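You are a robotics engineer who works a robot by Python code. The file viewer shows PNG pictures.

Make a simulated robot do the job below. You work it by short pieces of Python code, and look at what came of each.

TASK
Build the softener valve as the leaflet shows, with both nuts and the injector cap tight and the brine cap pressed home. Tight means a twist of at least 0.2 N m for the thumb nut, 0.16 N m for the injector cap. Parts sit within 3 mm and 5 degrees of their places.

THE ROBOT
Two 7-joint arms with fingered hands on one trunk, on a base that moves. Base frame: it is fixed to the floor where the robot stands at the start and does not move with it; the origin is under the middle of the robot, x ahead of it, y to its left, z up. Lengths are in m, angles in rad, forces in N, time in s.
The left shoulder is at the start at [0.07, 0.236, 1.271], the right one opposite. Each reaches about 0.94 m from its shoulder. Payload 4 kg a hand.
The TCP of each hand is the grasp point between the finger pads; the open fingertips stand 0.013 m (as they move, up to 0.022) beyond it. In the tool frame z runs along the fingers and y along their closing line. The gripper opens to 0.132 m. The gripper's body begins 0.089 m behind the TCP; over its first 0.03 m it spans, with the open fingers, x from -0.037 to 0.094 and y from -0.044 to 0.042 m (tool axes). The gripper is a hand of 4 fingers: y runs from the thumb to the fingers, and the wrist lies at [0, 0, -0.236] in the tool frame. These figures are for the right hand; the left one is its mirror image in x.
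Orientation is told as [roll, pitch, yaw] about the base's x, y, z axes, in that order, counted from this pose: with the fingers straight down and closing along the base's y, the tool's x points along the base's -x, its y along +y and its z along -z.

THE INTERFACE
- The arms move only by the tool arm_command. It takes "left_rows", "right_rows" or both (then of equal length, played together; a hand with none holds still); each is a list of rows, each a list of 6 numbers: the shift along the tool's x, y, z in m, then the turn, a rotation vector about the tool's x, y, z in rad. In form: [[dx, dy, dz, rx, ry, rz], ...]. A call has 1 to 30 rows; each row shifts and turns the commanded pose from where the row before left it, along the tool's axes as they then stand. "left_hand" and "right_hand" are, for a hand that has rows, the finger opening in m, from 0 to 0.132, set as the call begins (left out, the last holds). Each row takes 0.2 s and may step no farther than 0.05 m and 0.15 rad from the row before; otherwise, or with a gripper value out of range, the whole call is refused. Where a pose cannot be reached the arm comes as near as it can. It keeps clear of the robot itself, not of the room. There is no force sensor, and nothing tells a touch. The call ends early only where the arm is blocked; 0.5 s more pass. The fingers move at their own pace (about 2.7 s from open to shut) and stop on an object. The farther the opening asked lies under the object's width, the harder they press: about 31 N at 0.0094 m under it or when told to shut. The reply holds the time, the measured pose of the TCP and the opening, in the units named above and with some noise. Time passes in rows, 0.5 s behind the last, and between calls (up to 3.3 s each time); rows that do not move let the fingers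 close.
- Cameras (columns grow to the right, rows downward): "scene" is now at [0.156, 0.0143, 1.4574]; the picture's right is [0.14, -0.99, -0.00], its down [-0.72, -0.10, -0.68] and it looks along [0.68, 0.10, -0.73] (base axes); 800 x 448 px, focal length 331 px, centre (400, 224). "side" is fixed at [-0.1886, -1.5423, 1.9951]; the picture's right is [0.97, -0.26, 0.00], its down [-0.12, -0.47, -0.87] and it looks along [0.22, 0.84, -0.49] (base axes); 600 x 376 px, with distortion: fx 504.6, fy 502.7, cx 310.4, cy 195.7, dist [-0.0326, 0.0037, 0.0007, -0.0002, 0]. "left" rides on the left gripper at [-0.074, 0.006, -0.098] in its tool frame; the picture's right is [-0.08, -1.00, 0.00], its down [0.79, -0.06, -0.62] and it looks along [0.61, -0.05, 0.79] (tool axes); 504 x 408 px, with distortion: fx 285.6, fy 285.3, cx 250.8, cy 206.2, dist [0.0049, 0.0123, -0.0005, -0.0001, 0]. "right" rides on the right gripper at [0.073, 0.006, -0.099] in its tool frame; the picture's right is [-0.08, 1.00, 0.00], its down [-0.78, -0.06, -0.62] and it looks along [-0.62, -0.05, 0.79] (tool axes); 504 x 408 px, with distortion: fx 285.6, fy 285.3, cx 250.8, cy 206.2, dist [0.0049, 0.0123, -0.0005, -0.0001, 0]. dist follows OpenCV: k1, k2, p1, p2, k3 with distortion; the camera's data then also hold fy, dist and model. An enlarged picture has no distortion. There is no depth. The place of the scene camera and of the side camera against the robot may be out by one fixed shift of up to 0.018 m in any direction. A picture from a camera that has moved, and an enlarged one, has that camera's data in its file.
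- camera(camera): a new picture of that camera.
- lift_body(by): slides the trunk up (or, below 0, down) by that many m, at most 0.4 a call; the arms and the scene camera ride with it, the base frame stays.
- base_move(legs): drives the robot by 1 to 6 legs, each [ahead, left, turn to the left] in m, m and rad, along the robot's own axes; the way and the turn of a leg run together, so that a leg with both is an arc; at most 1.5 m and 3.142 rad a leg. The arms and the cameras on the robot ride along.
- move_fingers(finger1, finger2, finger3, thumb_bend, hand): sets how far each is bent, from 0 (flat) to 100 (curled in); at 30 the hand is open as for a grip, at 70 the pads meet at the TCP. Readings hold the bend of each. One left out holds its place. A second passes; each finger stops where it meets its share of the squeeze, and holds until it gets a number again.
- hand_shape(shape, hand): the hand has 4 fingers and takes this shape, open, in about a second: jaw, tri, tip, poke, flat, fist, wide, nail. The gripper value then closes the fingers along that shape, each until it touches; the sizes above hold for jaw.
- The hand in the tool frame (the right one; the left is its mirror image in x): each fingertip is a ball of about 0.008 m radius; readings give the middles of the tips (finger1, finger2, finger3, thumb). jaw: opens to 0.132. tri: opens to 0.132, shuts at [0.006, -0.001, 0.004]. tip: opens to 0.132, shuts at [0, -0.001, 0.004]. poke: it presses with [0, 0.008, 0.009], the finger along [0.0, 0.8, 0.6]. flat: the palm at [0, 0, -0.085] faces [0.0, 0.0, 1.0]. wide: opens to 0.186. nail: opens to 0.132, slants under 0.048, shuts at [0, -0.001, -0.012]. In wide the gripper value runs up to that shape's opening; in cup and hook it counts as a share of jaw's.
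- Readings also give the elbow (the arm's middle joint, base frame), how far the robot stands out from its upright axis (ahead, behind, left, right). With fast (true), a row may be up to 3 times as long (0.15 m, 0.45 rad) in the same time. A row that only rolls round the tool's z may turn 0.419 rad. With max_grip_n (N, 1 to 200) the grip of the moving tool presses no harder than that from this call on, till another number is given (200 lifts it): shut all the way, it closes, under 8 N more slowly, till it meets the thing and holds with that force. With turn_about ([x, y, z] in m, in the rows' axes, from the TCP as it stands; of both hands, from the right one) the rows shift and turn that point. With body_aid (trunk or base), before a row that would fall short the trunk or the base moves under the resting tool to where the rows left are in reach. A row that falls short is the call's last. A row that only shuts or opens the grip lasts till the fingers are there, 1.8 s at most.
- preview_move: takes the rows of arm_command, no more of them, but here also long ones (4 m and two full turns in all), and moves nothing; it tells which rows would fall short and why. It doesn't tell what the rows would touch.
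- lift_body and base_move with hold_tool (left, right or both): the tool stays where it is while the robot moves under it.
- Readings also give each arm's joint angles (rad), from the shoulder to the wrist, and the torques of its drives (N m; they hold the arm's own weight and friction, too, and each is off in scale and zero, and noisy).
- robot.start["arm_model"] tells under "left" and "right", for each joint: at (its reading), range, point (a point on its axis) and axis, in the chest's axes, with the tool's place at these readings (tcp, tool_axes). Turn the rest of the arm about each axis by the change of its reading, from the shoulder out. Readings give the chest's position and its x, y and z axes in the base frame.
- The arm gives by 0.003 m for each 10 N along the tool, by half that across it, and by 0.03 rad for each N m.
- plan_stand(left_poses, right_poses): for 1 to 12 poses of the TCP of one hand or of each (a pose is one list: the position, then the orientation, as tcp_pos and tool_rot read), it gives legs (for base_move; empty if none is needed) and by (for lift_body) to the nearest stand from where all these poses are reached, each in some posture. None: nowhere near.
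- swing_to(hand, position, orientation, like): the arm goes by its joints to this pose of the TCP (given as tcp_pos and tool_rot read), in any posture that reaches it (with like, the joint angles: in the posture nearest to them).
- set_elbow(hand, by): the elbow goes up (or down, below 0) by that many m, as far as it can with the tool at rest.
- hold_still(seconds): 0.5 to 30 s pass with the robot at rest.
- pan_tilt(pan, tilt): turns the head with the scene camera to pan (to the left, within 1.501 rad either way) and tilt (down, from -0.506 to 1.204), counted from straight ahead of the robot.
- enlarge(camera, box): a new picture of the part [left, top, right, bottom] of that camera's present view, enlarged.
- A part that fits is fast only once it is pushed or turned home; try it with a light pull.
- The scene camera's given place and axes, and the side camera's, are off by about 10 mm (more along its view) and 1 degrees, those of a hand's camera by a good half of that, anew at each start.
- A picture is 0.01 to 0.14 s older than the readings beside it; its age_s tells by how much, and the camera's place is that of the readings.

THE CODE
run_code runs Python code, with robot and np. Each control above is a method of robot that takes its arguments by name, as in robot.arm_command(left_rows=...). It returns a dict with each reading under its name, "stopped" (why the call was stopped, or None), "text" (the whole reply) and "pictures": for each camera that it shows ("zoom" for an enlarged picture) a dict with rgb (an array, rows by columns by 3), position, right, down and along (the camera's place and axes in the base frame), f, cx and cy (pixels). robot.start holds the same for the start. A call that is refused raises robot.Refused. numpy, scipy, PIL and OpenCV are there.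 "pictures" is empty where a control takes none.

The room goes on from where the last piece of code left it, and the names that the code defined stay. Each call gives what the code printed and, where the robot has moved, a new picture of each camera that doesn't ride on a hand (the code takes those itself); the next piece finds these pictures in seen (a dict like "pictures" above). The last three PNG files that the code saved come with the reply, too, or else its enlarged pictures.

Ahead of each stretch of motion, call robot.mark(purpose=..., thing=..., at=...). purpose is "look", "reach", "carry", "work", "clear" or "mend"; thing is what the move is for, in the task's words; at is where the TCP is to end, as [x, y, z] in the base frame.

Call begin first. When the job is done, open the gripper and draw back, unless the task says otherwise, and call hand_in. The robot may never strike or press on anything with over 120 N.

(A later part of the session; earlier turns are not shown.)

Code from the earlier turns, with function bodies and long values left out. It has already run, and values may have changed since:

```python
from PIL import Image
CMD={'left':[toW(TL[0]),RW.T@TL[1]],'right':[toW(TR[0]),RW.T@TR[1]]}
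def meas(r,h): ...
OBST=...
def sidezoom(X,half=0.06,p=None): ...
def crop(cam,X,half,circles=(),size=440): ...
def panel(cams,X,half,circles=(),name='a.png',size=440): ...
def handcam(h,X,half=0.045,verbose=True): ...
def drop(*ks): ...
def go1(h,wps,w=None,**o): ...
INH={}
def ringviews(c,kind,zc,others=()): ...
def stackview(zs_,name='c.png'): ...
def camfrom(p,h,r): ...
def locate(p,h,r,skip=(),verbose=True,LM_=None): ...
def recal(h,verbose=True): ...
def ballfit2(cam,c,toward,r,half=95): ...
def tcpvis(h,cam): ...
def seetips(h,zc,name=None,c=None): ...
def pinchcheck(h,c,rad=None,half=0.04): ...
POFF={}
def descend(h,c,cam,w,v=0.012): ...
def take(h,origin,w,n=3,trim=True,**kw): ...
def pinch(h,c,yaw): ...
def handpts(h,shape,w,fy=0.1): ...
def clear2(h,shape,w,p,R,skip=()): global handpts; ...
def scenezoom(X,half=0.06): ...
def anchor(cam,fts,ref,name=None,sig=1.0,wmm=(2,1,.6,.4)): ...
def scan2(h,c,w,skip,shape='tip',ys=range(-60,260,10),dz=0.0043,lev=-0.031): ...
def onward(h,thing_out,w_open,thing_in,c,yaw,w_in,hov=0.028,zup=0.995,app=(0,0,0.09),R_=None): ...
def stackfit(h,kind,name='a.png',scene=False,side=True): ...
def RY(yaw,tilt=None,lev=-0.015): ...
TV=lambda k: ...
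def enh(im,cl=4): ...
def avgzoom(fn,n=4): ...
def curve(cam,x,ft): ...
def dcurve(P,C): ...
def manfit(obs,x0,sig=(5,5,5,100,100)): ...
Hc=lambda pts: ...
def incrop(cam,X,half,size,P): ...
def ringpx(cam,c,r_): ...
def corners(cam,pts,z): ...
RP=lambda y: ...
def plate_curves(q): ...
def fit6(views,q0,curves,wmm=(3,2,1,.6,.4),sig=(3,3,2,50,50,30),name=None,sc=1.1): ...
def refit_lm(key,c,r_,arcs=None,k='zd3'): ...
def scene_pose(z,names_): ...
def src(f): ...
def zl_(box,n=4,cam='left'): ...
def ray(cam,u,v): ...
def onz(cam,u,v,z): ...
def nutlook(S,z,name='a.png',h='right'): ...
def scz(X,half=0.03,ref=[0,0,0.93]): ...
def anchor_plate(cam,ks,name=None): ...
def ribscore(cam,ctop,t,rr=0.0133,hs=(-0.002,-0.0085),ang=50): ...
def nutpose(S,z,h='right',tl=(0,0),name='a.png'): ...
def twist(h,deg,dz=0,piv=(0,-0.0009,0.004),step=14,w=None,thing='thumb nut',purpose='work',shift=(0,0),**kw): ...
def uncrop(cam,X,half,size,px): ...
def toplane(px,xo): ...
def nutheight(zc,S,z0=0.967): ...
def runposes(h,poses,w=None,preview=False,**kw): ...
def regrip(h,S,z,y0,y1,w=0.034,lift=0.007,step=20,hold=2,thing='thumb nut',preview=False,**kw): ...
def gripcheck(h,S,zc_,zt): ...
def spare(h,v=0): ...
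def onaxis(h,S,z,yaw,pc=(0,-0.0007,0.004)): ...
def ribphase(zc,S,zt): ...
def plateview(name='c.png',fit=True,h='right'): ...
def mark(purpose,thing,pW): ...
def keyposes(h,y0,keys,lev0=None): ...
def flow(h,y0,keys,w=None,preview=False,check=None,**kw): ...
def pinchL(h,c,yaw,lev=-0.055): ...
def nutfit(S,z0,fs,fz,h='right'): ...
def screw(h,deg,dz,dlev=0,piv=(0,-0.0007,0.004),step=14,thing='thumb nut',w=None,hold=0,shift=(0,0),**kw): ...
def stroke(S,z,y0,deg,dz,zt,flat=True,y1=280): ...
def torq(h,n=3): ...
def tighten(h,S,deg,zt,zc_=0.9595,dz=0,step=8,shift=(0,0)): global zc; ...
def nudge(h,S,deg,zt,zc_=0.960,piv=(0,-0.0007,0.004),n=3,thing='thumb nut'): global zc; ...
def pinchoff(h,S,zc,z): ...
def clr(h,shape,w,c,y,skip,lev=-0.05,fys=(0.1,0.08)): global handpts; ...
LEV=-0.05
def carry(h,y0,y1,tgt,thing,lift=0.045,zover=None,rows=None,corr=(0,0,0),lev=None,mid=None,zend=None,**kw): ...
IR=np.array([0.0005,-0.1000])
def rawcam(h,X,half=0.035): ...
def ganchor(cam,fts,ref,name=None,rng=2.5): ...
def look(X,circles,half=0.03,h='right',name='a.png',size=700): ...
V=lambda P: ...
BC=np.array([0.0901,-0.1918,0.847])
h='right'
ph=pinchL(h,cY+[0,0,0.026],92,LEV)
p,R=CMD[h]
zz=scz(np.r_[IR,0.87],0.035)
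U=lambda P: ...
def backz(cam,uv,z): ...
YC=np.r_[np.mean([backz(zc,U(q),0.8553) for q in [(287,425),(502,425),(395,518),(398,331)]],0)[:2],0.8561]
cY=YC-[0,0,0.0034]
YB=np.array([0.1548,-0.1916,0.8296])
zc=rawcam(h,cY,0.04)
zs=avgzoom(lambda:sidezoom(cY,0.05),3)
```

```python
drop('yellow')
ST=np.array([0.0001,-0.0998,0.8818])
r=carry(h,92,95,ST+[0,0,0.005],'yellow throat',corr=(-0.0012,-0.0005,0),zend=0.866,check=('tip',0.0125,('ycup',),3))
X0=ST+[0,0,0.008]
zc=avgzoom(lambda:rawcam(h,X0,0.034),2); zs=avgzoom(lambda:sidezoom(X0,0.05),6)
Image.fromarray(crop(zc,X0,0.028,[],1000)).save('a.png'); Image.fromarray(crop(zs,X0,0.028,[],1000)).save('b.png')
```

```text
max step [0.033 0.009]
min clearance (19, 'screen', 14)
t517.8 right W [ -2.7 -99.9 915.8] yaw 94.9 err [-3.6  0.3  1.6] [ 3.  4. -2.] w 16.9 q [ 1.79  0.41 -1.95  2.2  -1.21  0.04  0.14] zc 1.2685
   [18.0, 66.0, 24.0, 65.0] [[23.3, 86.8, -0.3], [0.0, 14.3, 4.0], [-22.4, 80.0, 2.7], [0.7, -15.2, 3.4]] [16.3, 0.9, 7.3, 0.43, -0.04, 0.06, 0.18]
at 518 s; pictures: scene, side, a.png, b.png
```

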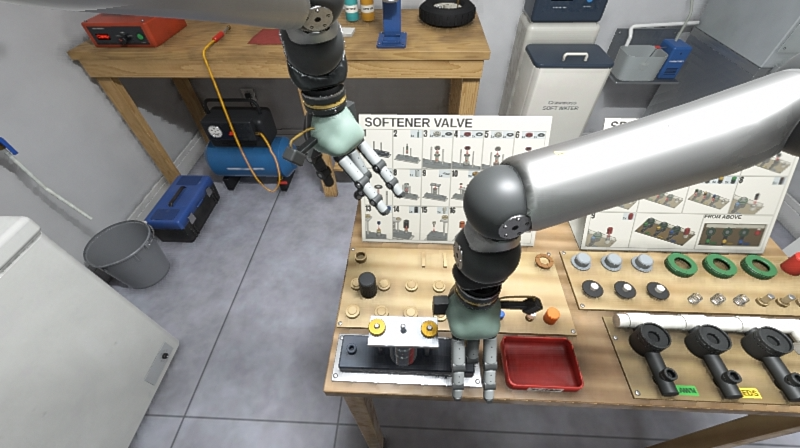

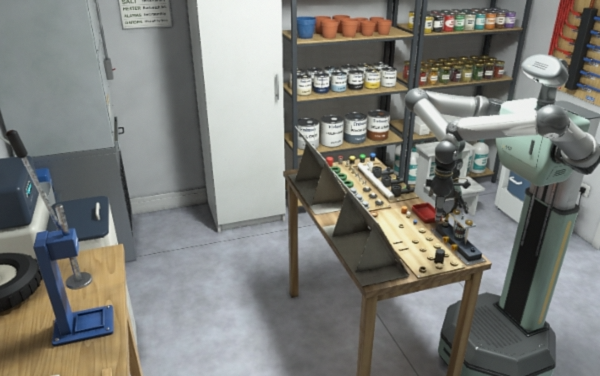

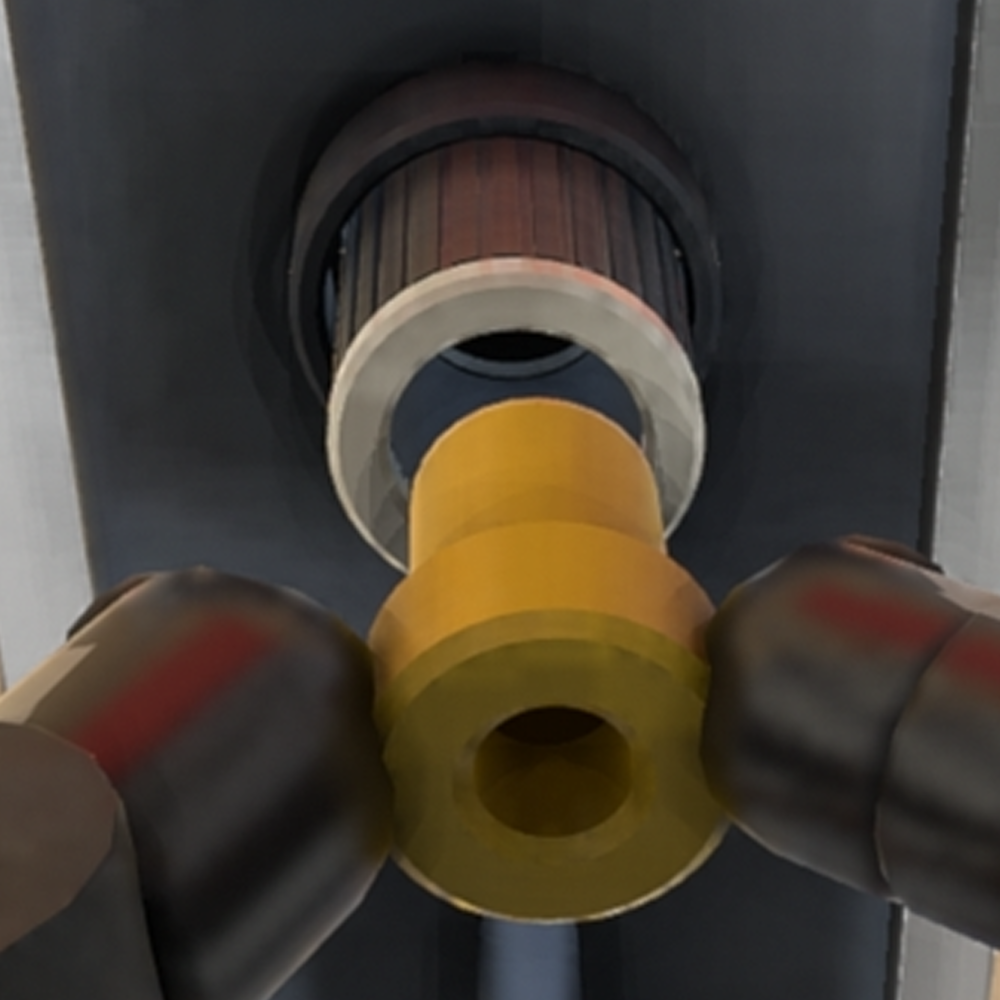

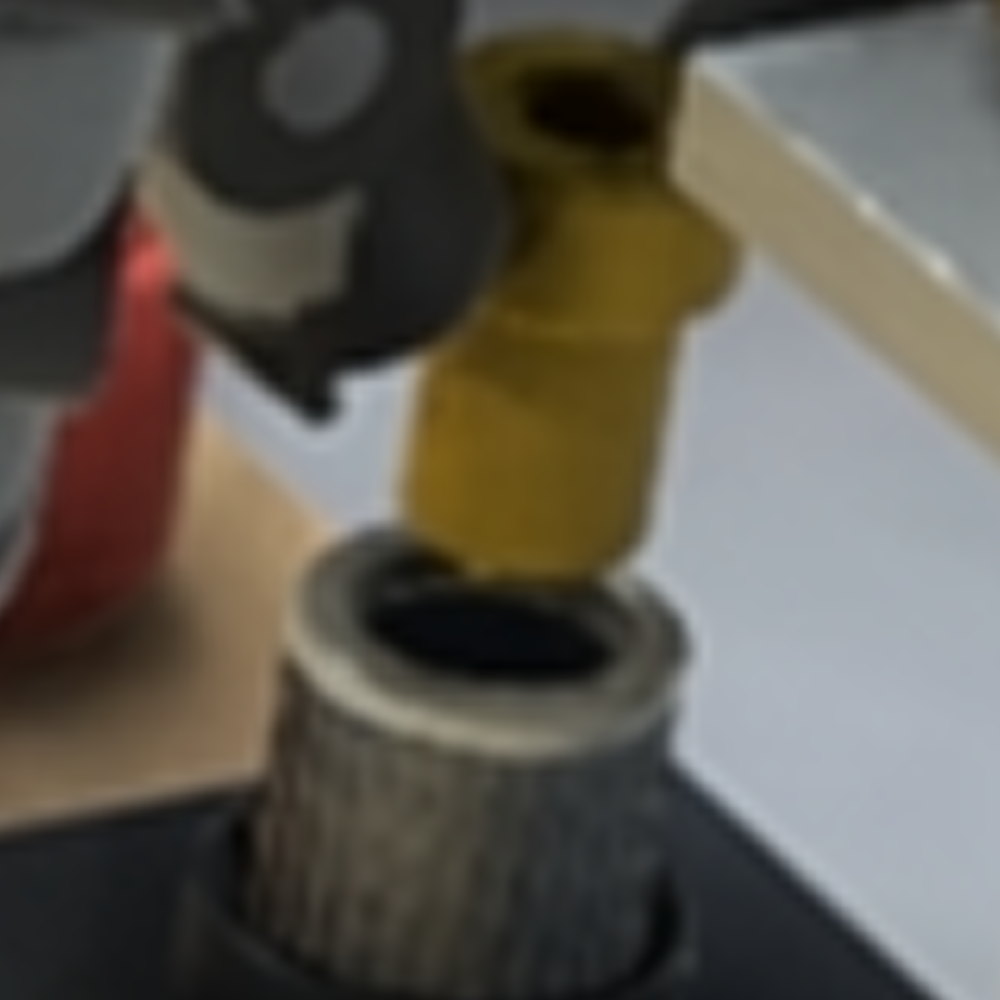

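```python
U=lambda P:uncrop(zc,X0,0.028,1000,P); V=lambda P:uncrop(zs,X0,0.028,1000,P)
fix=(5,5,0.01,0.01,0.01)
xr=manfit([(zc,('c',-0.0007,0.0073,None),U([(520,330),(450,347),(405,390),(390,440),(400,475),(590,347),(630,395),(643,440)])),
 (zc,('c',-0.0005,0.0111,None),U([(328,440),(705,435),(345,505)])),(zc,('c',-0.002,0.0111,None),U([(515,257),(420,281),(355,345),(610,280),(680,350)]))],[*ST,0,0],sig=fix)
za=dict(zc); za['position']=zc['position']-(xr[:3]-ST)
xs=manfit([(zs,('c',-0.0005,0.0112,None),V([(285,620),(690,655),(380,525)])),(zs,('c',-0.002,0.0111,None),V([(520,757),(400,735),(620,745)])),(zs,('c',-0.0003,0.0073,None),V([(365,625),(500,680),(615,660)]))],[*ST,0,0],sig=fix)
zb=dict(zs); zb['position']=zs['position']-(xs[:3]-ST)
oH=[(za,('c',0.0008,0.0068,None),U([(530,398),(470,415),(425,455),(412,490),(600,412),(645,455),(657,490)])),
 (za,('c',0.0185,0.0092,None),U([(540,520),(460,540),(400,580),(372,635),(620,535),(690,578),(713,610)])),
 (za,('c',0.0258,0.0038,None),U([(555,706),(490,735),(476,770),(500,818),(555,836),(610,818),(632,770),(612,724)])),
 (za,('c',0.0257,0.0092,None),U([(560,921),(470,905),(400,860),(650,903),(725,825)]))]
oS=[(zb,('c',0.0008,0.0068,None),V([(402,495),(645,530),(530,582),(450,562),(610,572)])),
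 (zb,('c',0.0185,0.0092,None),V([(742,255),(690,315),(560,335)])),
 (zb,('c',0.026,0.0038,None),V([(522,100),(590,72),(600,150),(655,125)]))]
x=manfit(oH+oS,[*ST[:2],0.888,0,0])
x1=manfit(oH,[*ST[:2],0.888,0,0],sig=(5,5,1,100,100))
x2=manfit(oS,[*ST[:2],0.888,0,0],sig=(5,5,1,100,100))
```

```text
manfit [ -1.  -98.6 881.8   0.   -0. ] [[-0.0, -0.0, 0.1, 0.2, -0.0, 0.2, -0.0, 0.1], [-0.0, -0.0, -0.1], [0.0, 0.0, -0.2, -0.0, -0.2]]
manfit [ -0.5 -99.9 881.8  -0.    0. ] [[0.1, -0.2, 0.1], [0.2, 0.2, 0.2], [-0.3, -0.6, 0.0]]
manfit [ -0.8 -99.8 887.9  -7.1   7.1] [[0.1, 0.2, 0.3, 0.3, 0.2, 0.1, 0.1], [0.6, 0.6, 0.7, 0.3, 0.4, 0.3, 0.2], [-0.0, 0.0, 0.1, 0.2, 0.3, 0.4, 0.0, 0.0], [0.5, 0.4, 0.4, 0.8, 0.2], [-0.4, 0.1, 0.4, 0.4, 0.4], [0.4, 0.1, 0.6], [0.1, 1.1, -0.7, 0.2]]
manfit [  -0.7 -101.7  891.2  -10.   -10.6] [[-0.0, -0.1, 0.0, 0.0, 0.0, 0.0, 0.0], [0.3, 0.2, 0.3, -0.0, 0.1, 0.0, -0.0], [-0.1, -0.1, -0.1, 0.0, 0.1, 0.2, -0.1, -0.0], [0.1, -0.0, -0.0, 0.4, -0.1]]
manfit [ -0.3 -98.6 888.1 -30.1 -32.7] [[-0.1, -0.1, 0.2, 0.2, -0.0], [0.3, 0.1, 0.9], [0.2, 1.2, -0.5, 0.0]]
at 518 s; pictures: none, as the robot has not moved
```

```python
p,R=CMD[h]
r=go1(h,[(p+[0.0005,0,-0.0048],R)],v=0.006)
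X0=ST+[0,0,0.006]
zc=avgzoom(lambda:rawcam(h,X0,0.034),2); zs=avgzoom(lambda:sidezoom(X0,0.05),6)
Image.fromarray(np.concatenate([crop(zc,X0,0.022,[],800),crop(zs,X0,0.022,[],800)],1)).save('a.png')
```

```text
t518.4 right W [  -1.9 -100.7  910.1] yaw 94.9 err [-3.3 -0.5  0.7] [ 1.  4. -2.] w 16.9 q [ 1.78  0.41 -1.96  2.19 -1.21  0.03  0.14] zc 1.2685
at 518 s; pictures: scene, side, a.png
```

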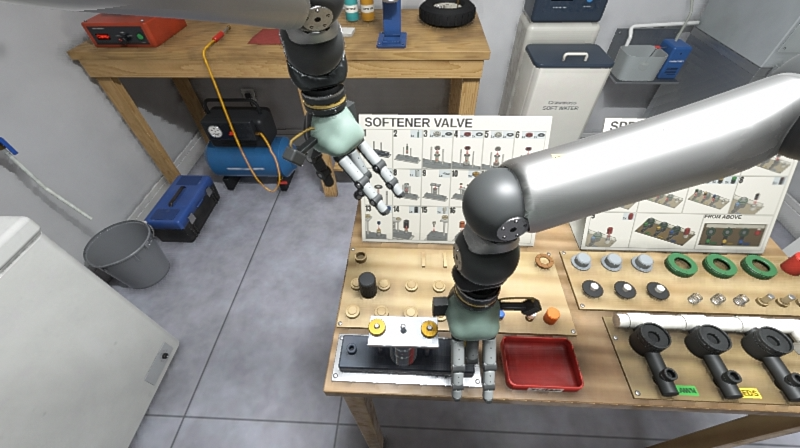

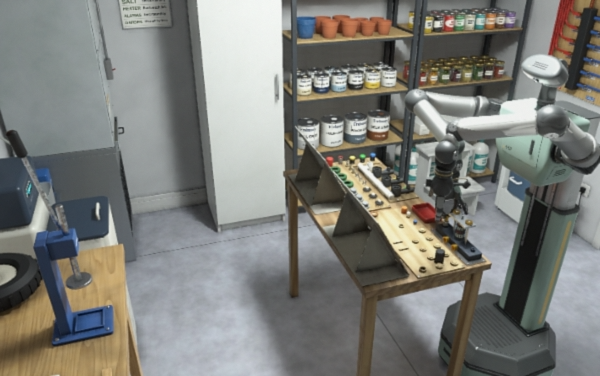

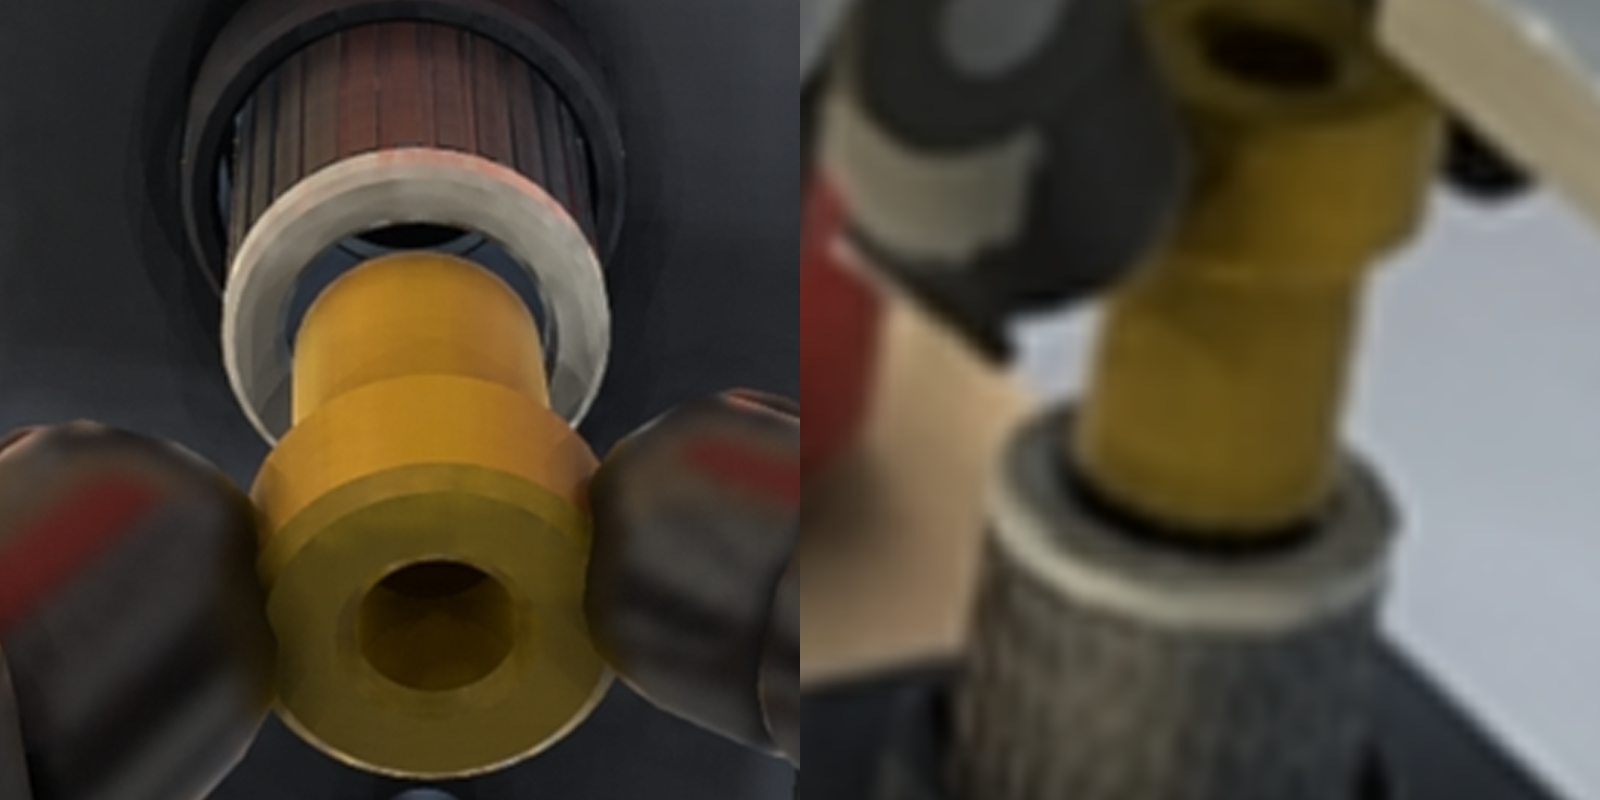

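```python
p,R=CMD[h]
r=go1(h,[(p+[0,0,-0.005],R)],v=0.008)
e=meas(r,h)[0]-CMD[h][0]
if e[2]<0.002:
    r=go1(h,[(p+[0,0,-0.018],R)],v=0.012)
print(r['right_fingertips'],r['right_joint torques'])
zc=avgzoom(lambda:rawcam(h,X0,0.034),2); zs=avgzoom(lambda:sidezoom(X0,0.05),6)
Image.fromarray(np.concatenate([crop(zc,X0,0.025,[],700),crop(zs,X0,0.025,[],700)],1)).save('a.png')
```

```text
t519.0 right W [  -0.5 -100.2  906.3] yaw 94.9 err [-1.8  0.   1.9] [ 1.  4. -2.] w 16.9 q [ 1.77  0.4  -1.96  2.18 -1.2   0.02  0.13] zc 1.2685
t519.8 right W [  -0.8 -100.9  893.8] yaw 94.9 err [-2.2 -0.8  2.4] [ 1.  4. -2.] w 16.9 q [ 1.74  0.4  -1.98  2.17 -1.19 -0.01  0.12] zc 1.2685
[[0.0233, 0.0868, -0.0003], [0.0, 0.0143, 0.004], [-0.0224, 0.08, 0.0027], [0.0007, -0.0152, 0.0034]] [16.81, 1.19, 7.93, 0.93, -0.02, 0.27, 0.19]
at 520 s; pictures: scene, side, a.png
```

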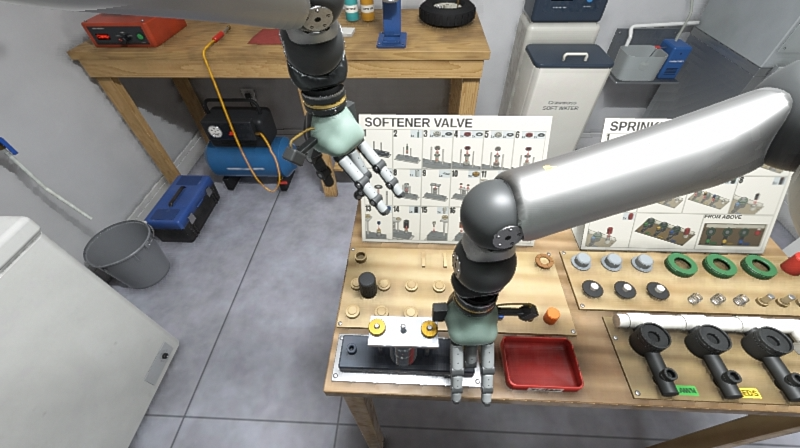

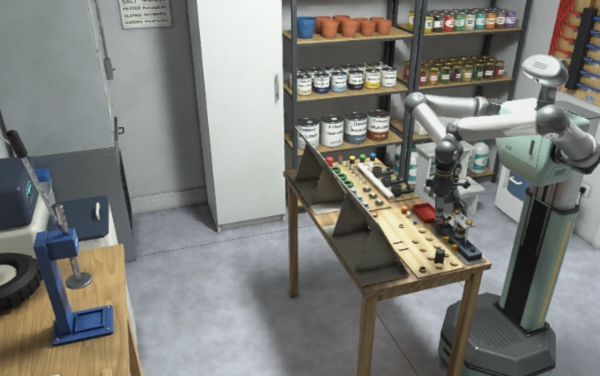

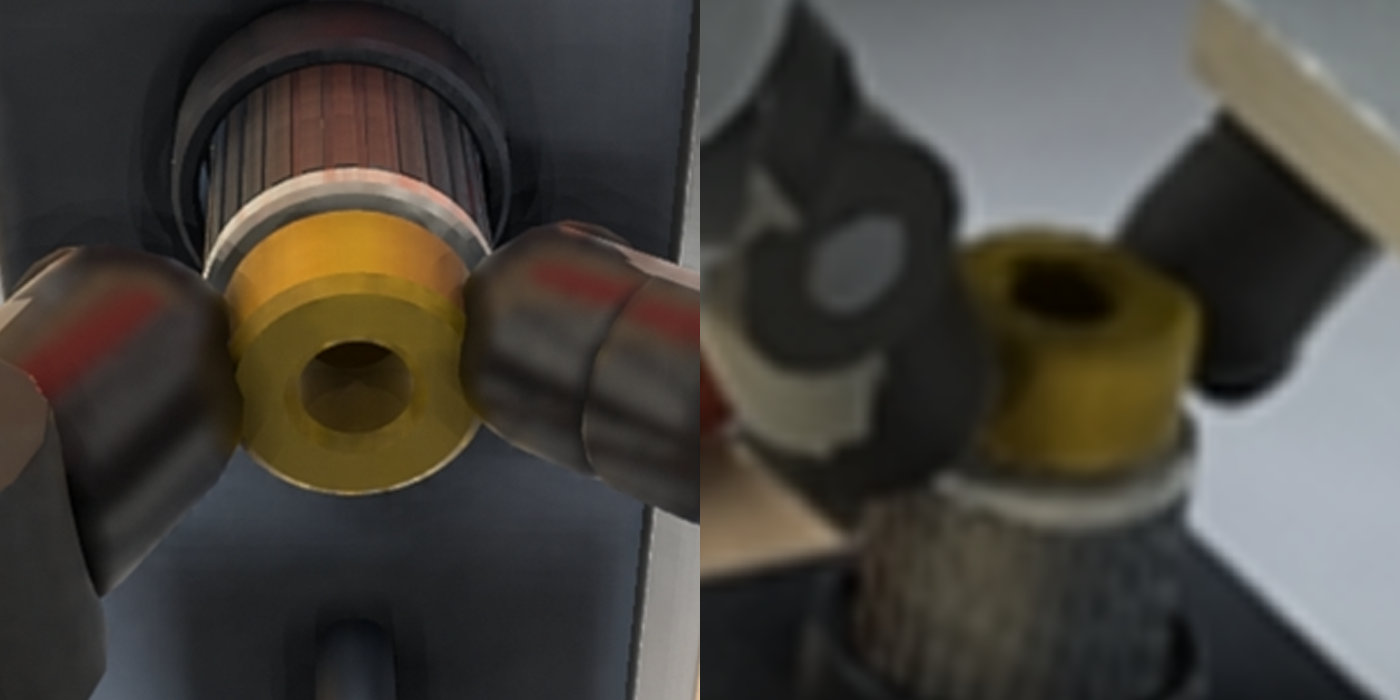

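```python
for y in (-20,-10,0,5,10,15): print('blue',y,clr('right','tip',0.026,BC-[0,0,0.0035],y,('blue','bcup')))
p,R=CMD[h]
r=go1(h,[(p+[0,0,-0.0016],R)],v=0.008)
OBST['screen']=(ST[0],ST[1],0.0111,0.890)
p,R=CMD[h]
cB=BC-[0,0,0.0035]
ph=pinchL(h,cB+[0,0,0.026],0,LEV)
mark('clear','yellow throat',p+[0,0,0.03])
r=flow(h,95,[(2,p+[0,0,0.001],95,LEV),(4,p+[0,0,0.015],95,LEV),(6,p+[0.003,-0.004,0.030],94,LEV)],w=0.028)
p,R=CMD[h]
keys=[(4,np.r_[p[:2]+0.35*(ph-p)[:2],0.930],72,LEV),(9,np.r_[p[:2]+0.8*(ph-p)[:2],0.915],30,LEV),(13,np.r_[p[:2]+0.98*(ph-p)[:2],0.886],3,LEV),(15,ph,0,LEV)]
flow(h,94,keys,check=('tip',0.028,(),0),preview=True)
```

```text
blue -20 [(12, 'wvalve'), (6, 'peg_g5')]
blue -10 [(9, 'wvalve'), (6, 'peg_g5')]
blue 0 [(8, 'wvalve'), (8, 'wvalve')]
blue 5 [(8, 'wvalve'), (8, 'peg_g5')]
blue 10 [(9, 'wvalve'), (6, 'peg_g5')]
blue 15 [(6, 'body'), (5, 'peg_g5')]
t520.2 right W [  -1.5 -101.3  892.5] yaw 94.9 err [-2.8 -1.1  2.7] [ 3.  4. -2.] w 16.9 q [ 1.74  0.4  -1.98  2.17 -1.19 -0.01  0.12] zc 1.2686
max step [0.01  0.009]
t522.7 right W [   1.7 -103.8  920.6] yaw 93.5 err [-2.7  0.3  0.8] [-2. -4. -9.] w 29.1 q [ 1.8   0.42 -1.95  2.2  -1.21  0.05  0.16] zc 1.2716
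   [3.0, 62.0, 1.0, 61.0] [[23.4, 100.4, -10.3], [-0.6, 20.7, 6.0], [-22.9, 102.4, -12.0], [0.1, -24.7, 2.8]] [16.17, 0.76, 7.46, 0.43, -0.14, 0.17, 0.25]
max step [0.014 0.158]
min clearance (11, 'plate', 6)
15 rows ['every row is in reach']
at 523 s; pictures: scene, side
```

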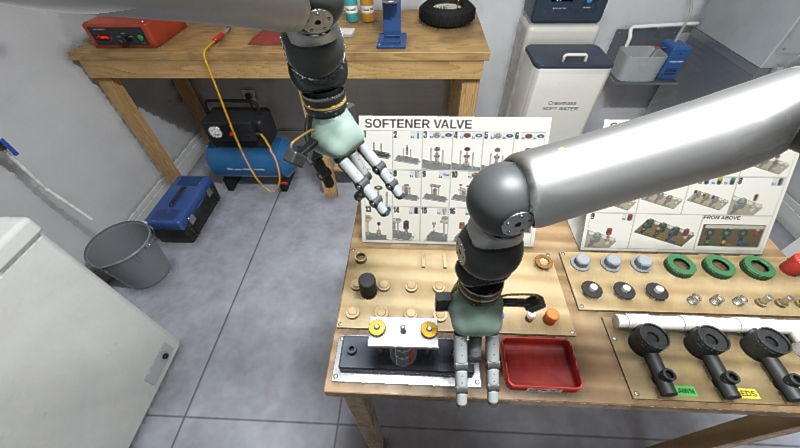

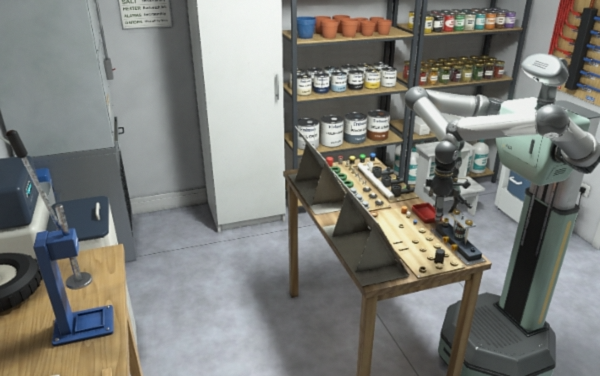

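```python
keys=[(4,np.r_[p[:2]+0.45*(ph-p)[:2],0.928],78,LEV),(9,np.r_[p[:2]+0.88*(ph-p)[:2],0.918],35,LEV),(14,np.r_[p[:2]+0.99*(ph-p)[:2],0.886],3,LEV),(16,ph,0,LEV)]
mark('reach','blue nozzle',pinchL(h,cB,0,LEV))
r=flow(h,94,keys,check=('tip',0.028,(),0),w=0.026)
zc=handcam(h,cB,0.04)
X0=ST+[0,0,0.002]
zs=avgzoom(lambda:sidezoom(X0,0.05),4); zz=scz(X0,0.035)
panel([zc],cB,0.03,[(BC-[0,0,0.001],0.0075)],'a.png',800)
panel([zs,zz],X0,0.03,[(ST,0.0111),(ST+[0,0,0.008],0.0038),(ST+[0,0,0.0075],0.0092)],'b.png',700)
```

```text
max step [0.018 0.169]
min clearance (17, 'blue', 15)
t526.4 right W [  86.  -192.9  875.6] yaw -0.0 err [-2.6 -2.1  1.8] [-1.  4. -1.] w 25.8 q [ 1.66  0.72 -1.95  2.01 -1.2  -0.06  1.31] zc 1.2698
   [5.0, 62.0, 3.0, 63.0] [[22.2, 97.7, -7.8], [-0.6, 20.7, 6.0], [-22.9, 99.2, -9.1], [0.5, -22.1, 4.8]] [16.99, 1.02, 8.21, 1.11, 0.18, 0.02, 0.19]
locate right d [ 0.   0.6 -0.4 -0.3 -0.1  1. ] n 2 res 0.26 []
scene d [ 0.21 -0.05  0.69  0.1   0.19  0.37] 6 1.26
at 526 s; pictures: scene, side, a.png, b.png
```

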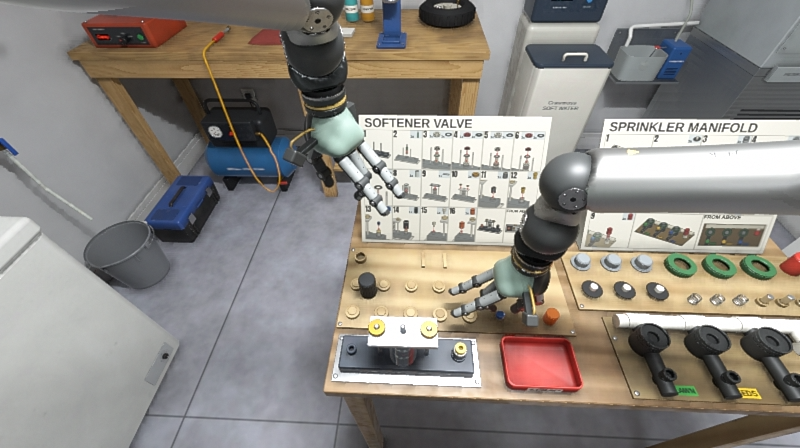

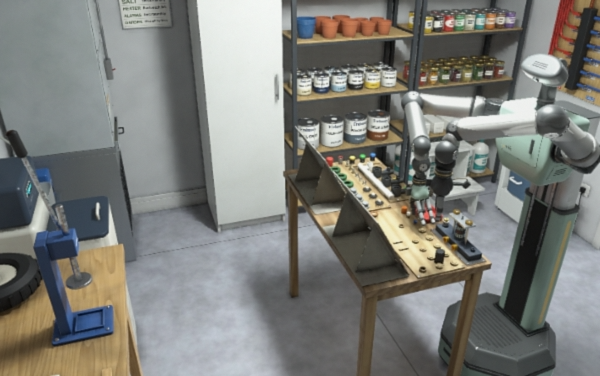

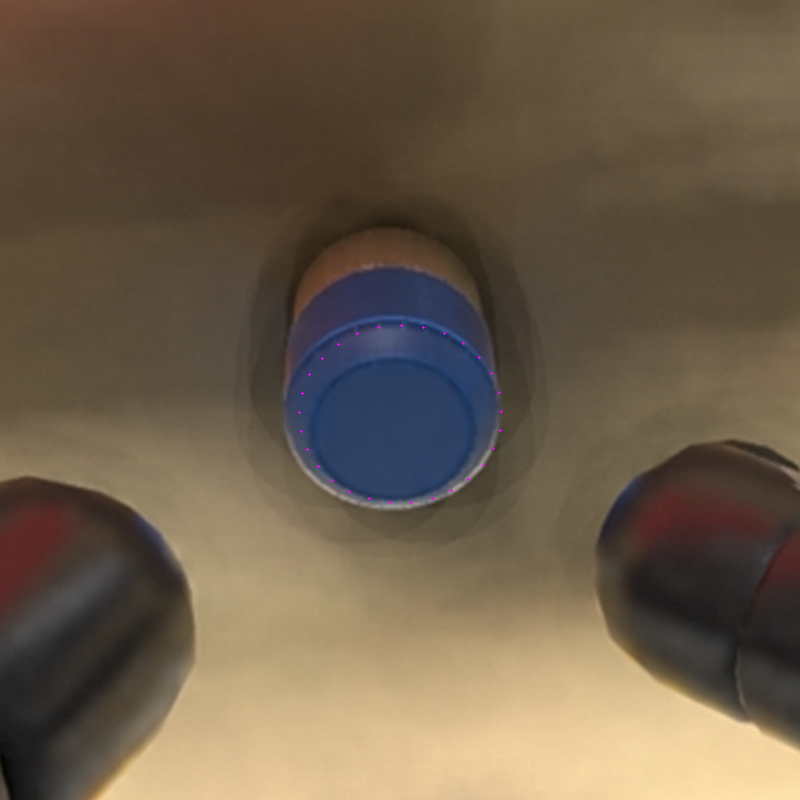

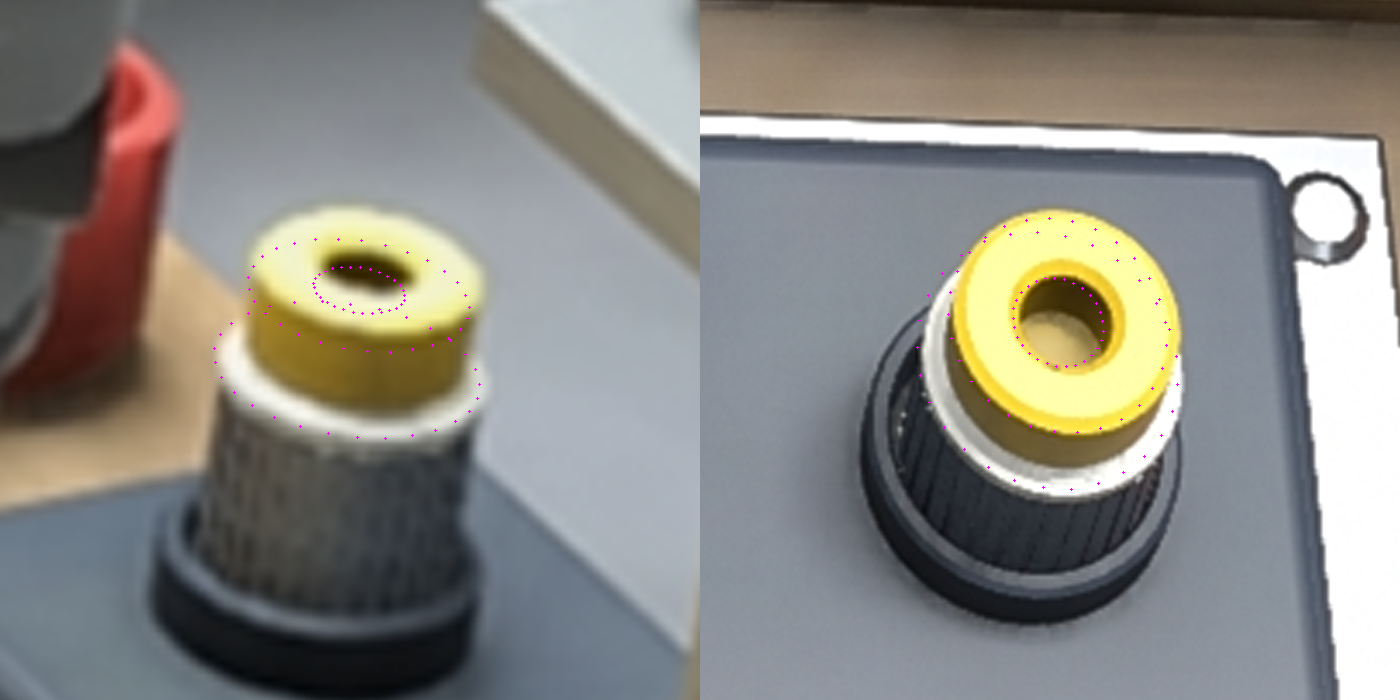

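```python
U=lambda P:uncrop(zc,cB,0.03,800,P)
pts=[backz(zc,U(q),0.845) for q in [(285,412),(500,412),(393,317),(393,511)]]; print(np.round(np.array(pts)*1000,1))
BC=np.r_[np.mean(pts,0)[:2],0.847]; print(BC)
V=lambda P:uncrop(zs,X0,0.03,700,P); Z=lambda P:uncrop(zz,X0,0.03,700,np.array(P)-[700,0])
xy=manfit([(zs,('c',0,0.0093,None),V([(250,262),(487,290),(345,207),(390,333)])),(zs,('c',-0.0005,0.004,None),V([(322,268),(413,272),(368,253)])),
 (zz,('c',-0.0008,0.0095,None),Z([(952,315),(1180,335),(1060,210),(1075,433)])),(zz,('c',-0.0008,0.0039,None),Z([(1019,320),(1111,322),(1063,274),(1067,368)]))],[0,-0.1,0.891,0,0],sig=(5,5,5,0.01,0.01))
YT=xy[:3].copy()
cB=BC-[0,0,0.0042]
r=descend(h,cB,zc,0.026)
zc=pinchcheck(h,cB)
zs=avgzoom(lambda:sidezoom(cB,0.05),3)
panel([zc,zs],cB,0.03,[(BC-[0,0,0.002],0.008)],'a.png',700)
```

```text
[[  89.3 -200.3  845. ]
 [  91.1 -184.4  845. ]
 [  82.4 -191.5  845. ]
 [  98.8 -193.3  845. ]]
[ 0.0904 -0.1924  0.847 ]
manfit [  -0.3 -100.1  891.8    0.     0. ] [[0.4, 1.0, 0.3, 0.7], [-0.5, 0.2, -0.3], [-0.0, 0.2, 0.2, -0.1], [-0.1, 0.1, 0.2, 0.1]]
tips read [  88.2 -193.7  871.6] seen [  88.4 -193.8  872.3] aim [  90.4 -192.4  842.8]
t527.9 right W [  87.9 -189.6  845. ] yaw -0.0 err [-2.8 -0.2  0.5] [-1.  4. -1.] w 25.8 q [ 1.62  0.69 -2.    1.97 -1.14 -0.1   1.29] zc 1.2662
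locate right d [-0.2  0.3  0.2 -0.4 -0.2  0. ] n 1 res 0.04 []
pinch off (tool axes) seen [-0.   1.6  1.8] read [0.4 1.9 1.9]
at 528 s; pictures: scene, side, a.png
```

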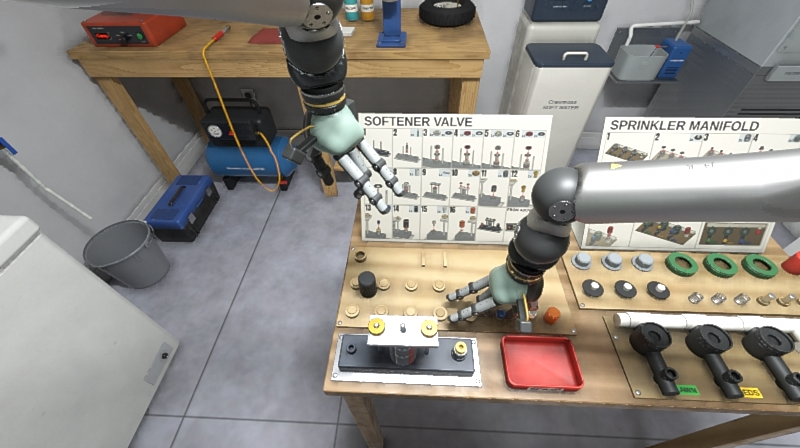

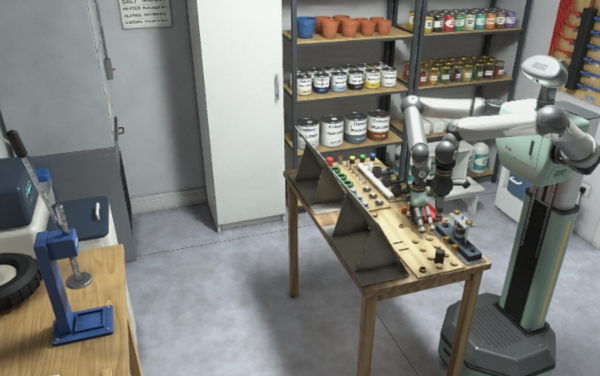

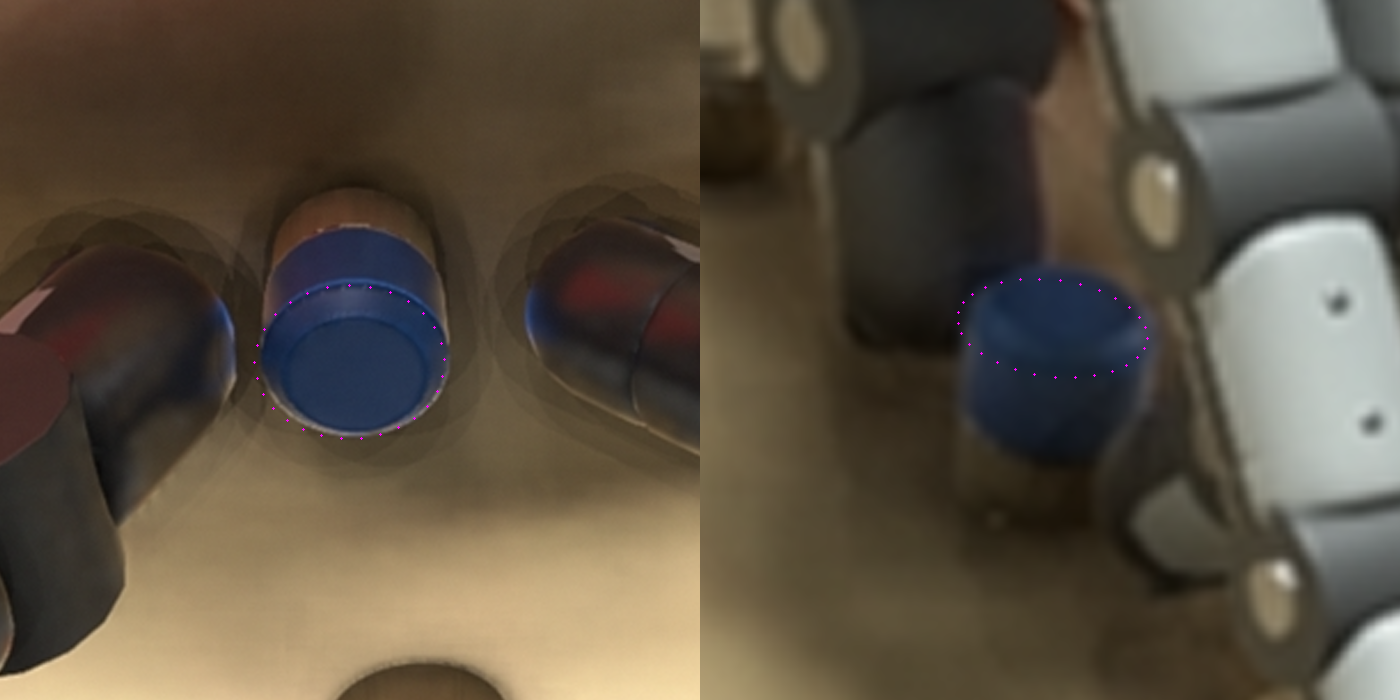

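```python
POFF[h][2]*=0.7
r=take(h,np.r_[BC[:2]+[0,0.0003],0.8296],0.0105,n=3,max_grip_n=9)
zc=rawcam(h,cB,0.04); zs=avgzoom(lambda:sidezoom(cB,0.05),3)
panel([zc,zs],cB,0.03,[],'a.png',700)
print(INH[h])
```

```text
t529.0 right W [  89.2 -192.6  845.3] yaw -0.0 err [-1.6 -1.3 -0.5] [-1.  4. -1.] w 14.3 q [ 1.63  0.69 -2.    1.97 -1.15 -0.1   1.29] zc 1.2662
  tips [[0.2, 14.0, 3.6], [0.6, -15.6, 2.9]]
[ 0.0004 -0.0017  0.0161]
at 529 s; pictures: scene, side, a.png
```

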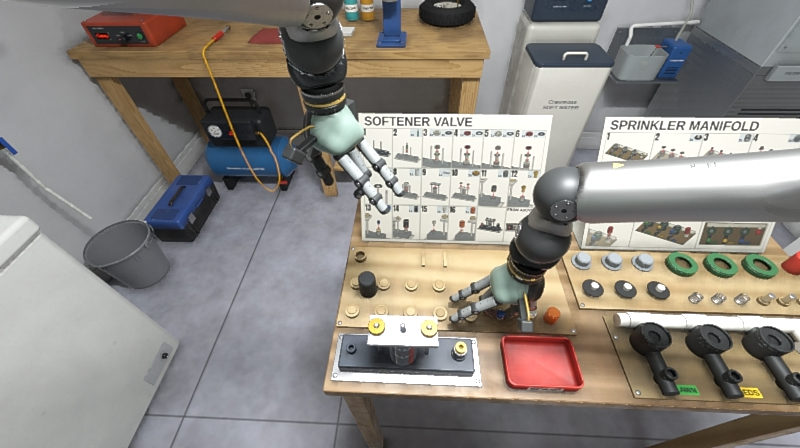

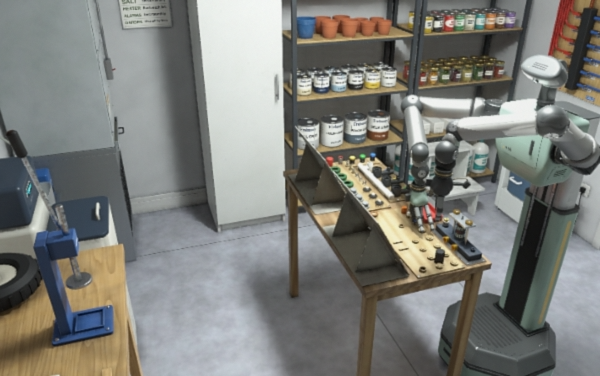

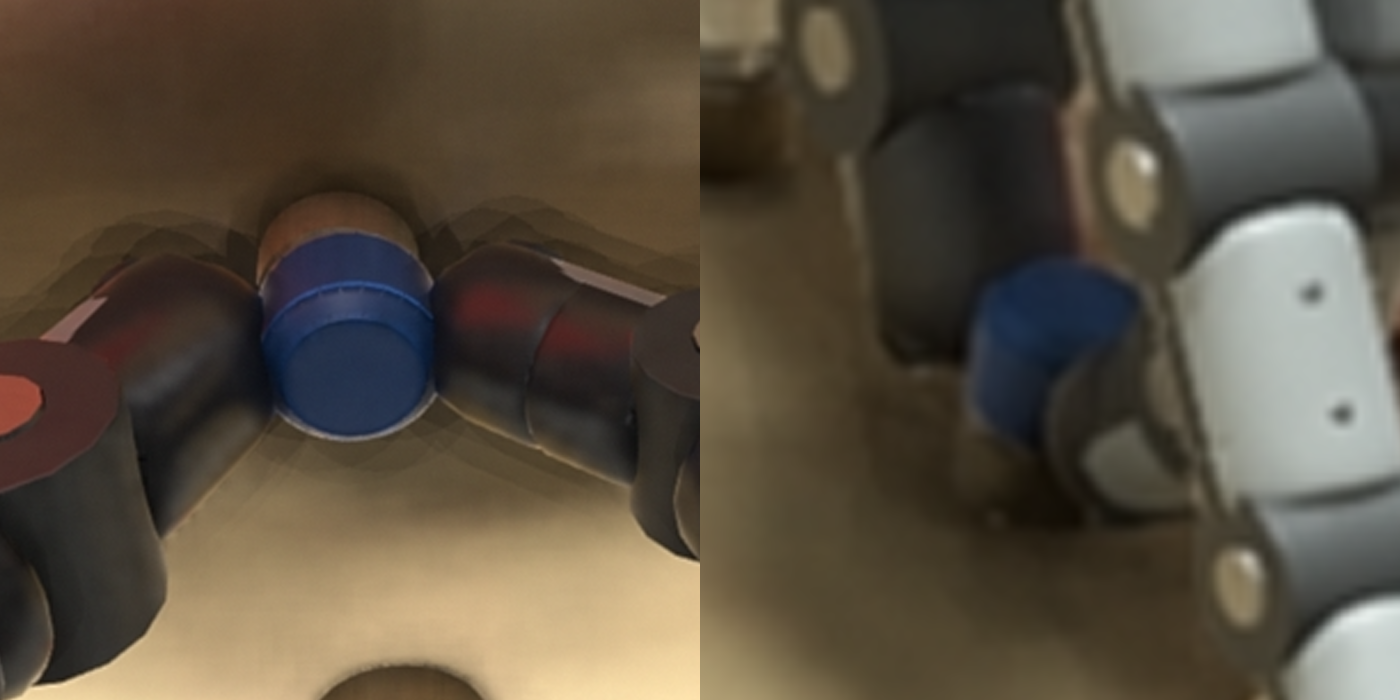

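```python
drop('blue')
OBST['screen']=(ST[0],ST[1],0.0111,0.8918)
p,R=CMD[h]
pe=np.array([0.0005,-0.1003,0.8918+0.004+0.0157-0.001])
keys=[(2,p+[0,0,0.010],0,LEV),(4,p+[-0.001,0.001,0.036],3,LEV),(9,np.r_[p[:2]+0.15*(pe-p)[:2],0.922],42,LEV),(14,np.r_[p[:2]+0.6*(pe-p)[:2],0.932],82,LEV),(18,np.r_[p[:2]+0.985*(pe-p)[:2],0.923],95,LEV),(21,pe,95,LEV)]
flow(h,0,keys,check=('tip',0.0145,('bcup',),3),preview=True)
mark('carry','blue nozzle',pe-[0,0,0.011])
r=flow(h,0,keys)
X0=YT+[0,0,0.006]
zc=avgzoom(lambda:rawcam(h,X0,0.03),2); zs=avgzoom(lambda:sidezoom(X0,0.05),6)
Image.fromarray(crop(zc,X0,0.022,[],1000)).save('a.png'); Image.fromarray(crop(zs,X0,0.022,[],1000)).save('b.png')
```

```text
max step [0.016 0.167]
min clearance (6, 'screen', 20)
21 rows ['every row is in reach']
max step [0.016 0.167]
t533.6 right W [  -1.6 -100.   912. ] yaw 94.5 err [-2.1  0.3  1.5] [ 3.  1. -9.] w 14.4 q [ 1.78  0.4  -1.96  2.2  -1.2   0.03  0.15] zc 1.2678
   [26.0, 67.0, 27.0, 66.0] [[22.3, 77.9, 3.5], [0.2, 14.0, 3.6], [-23.2, 77.6, 4.3], [0.6, -15.6, 2.9]] [15.9, 1.09, 7.34, 0.34, -0.01, 0.21, 0.2]
at 534 s; pictures: scene, side, a.png, b.png
```

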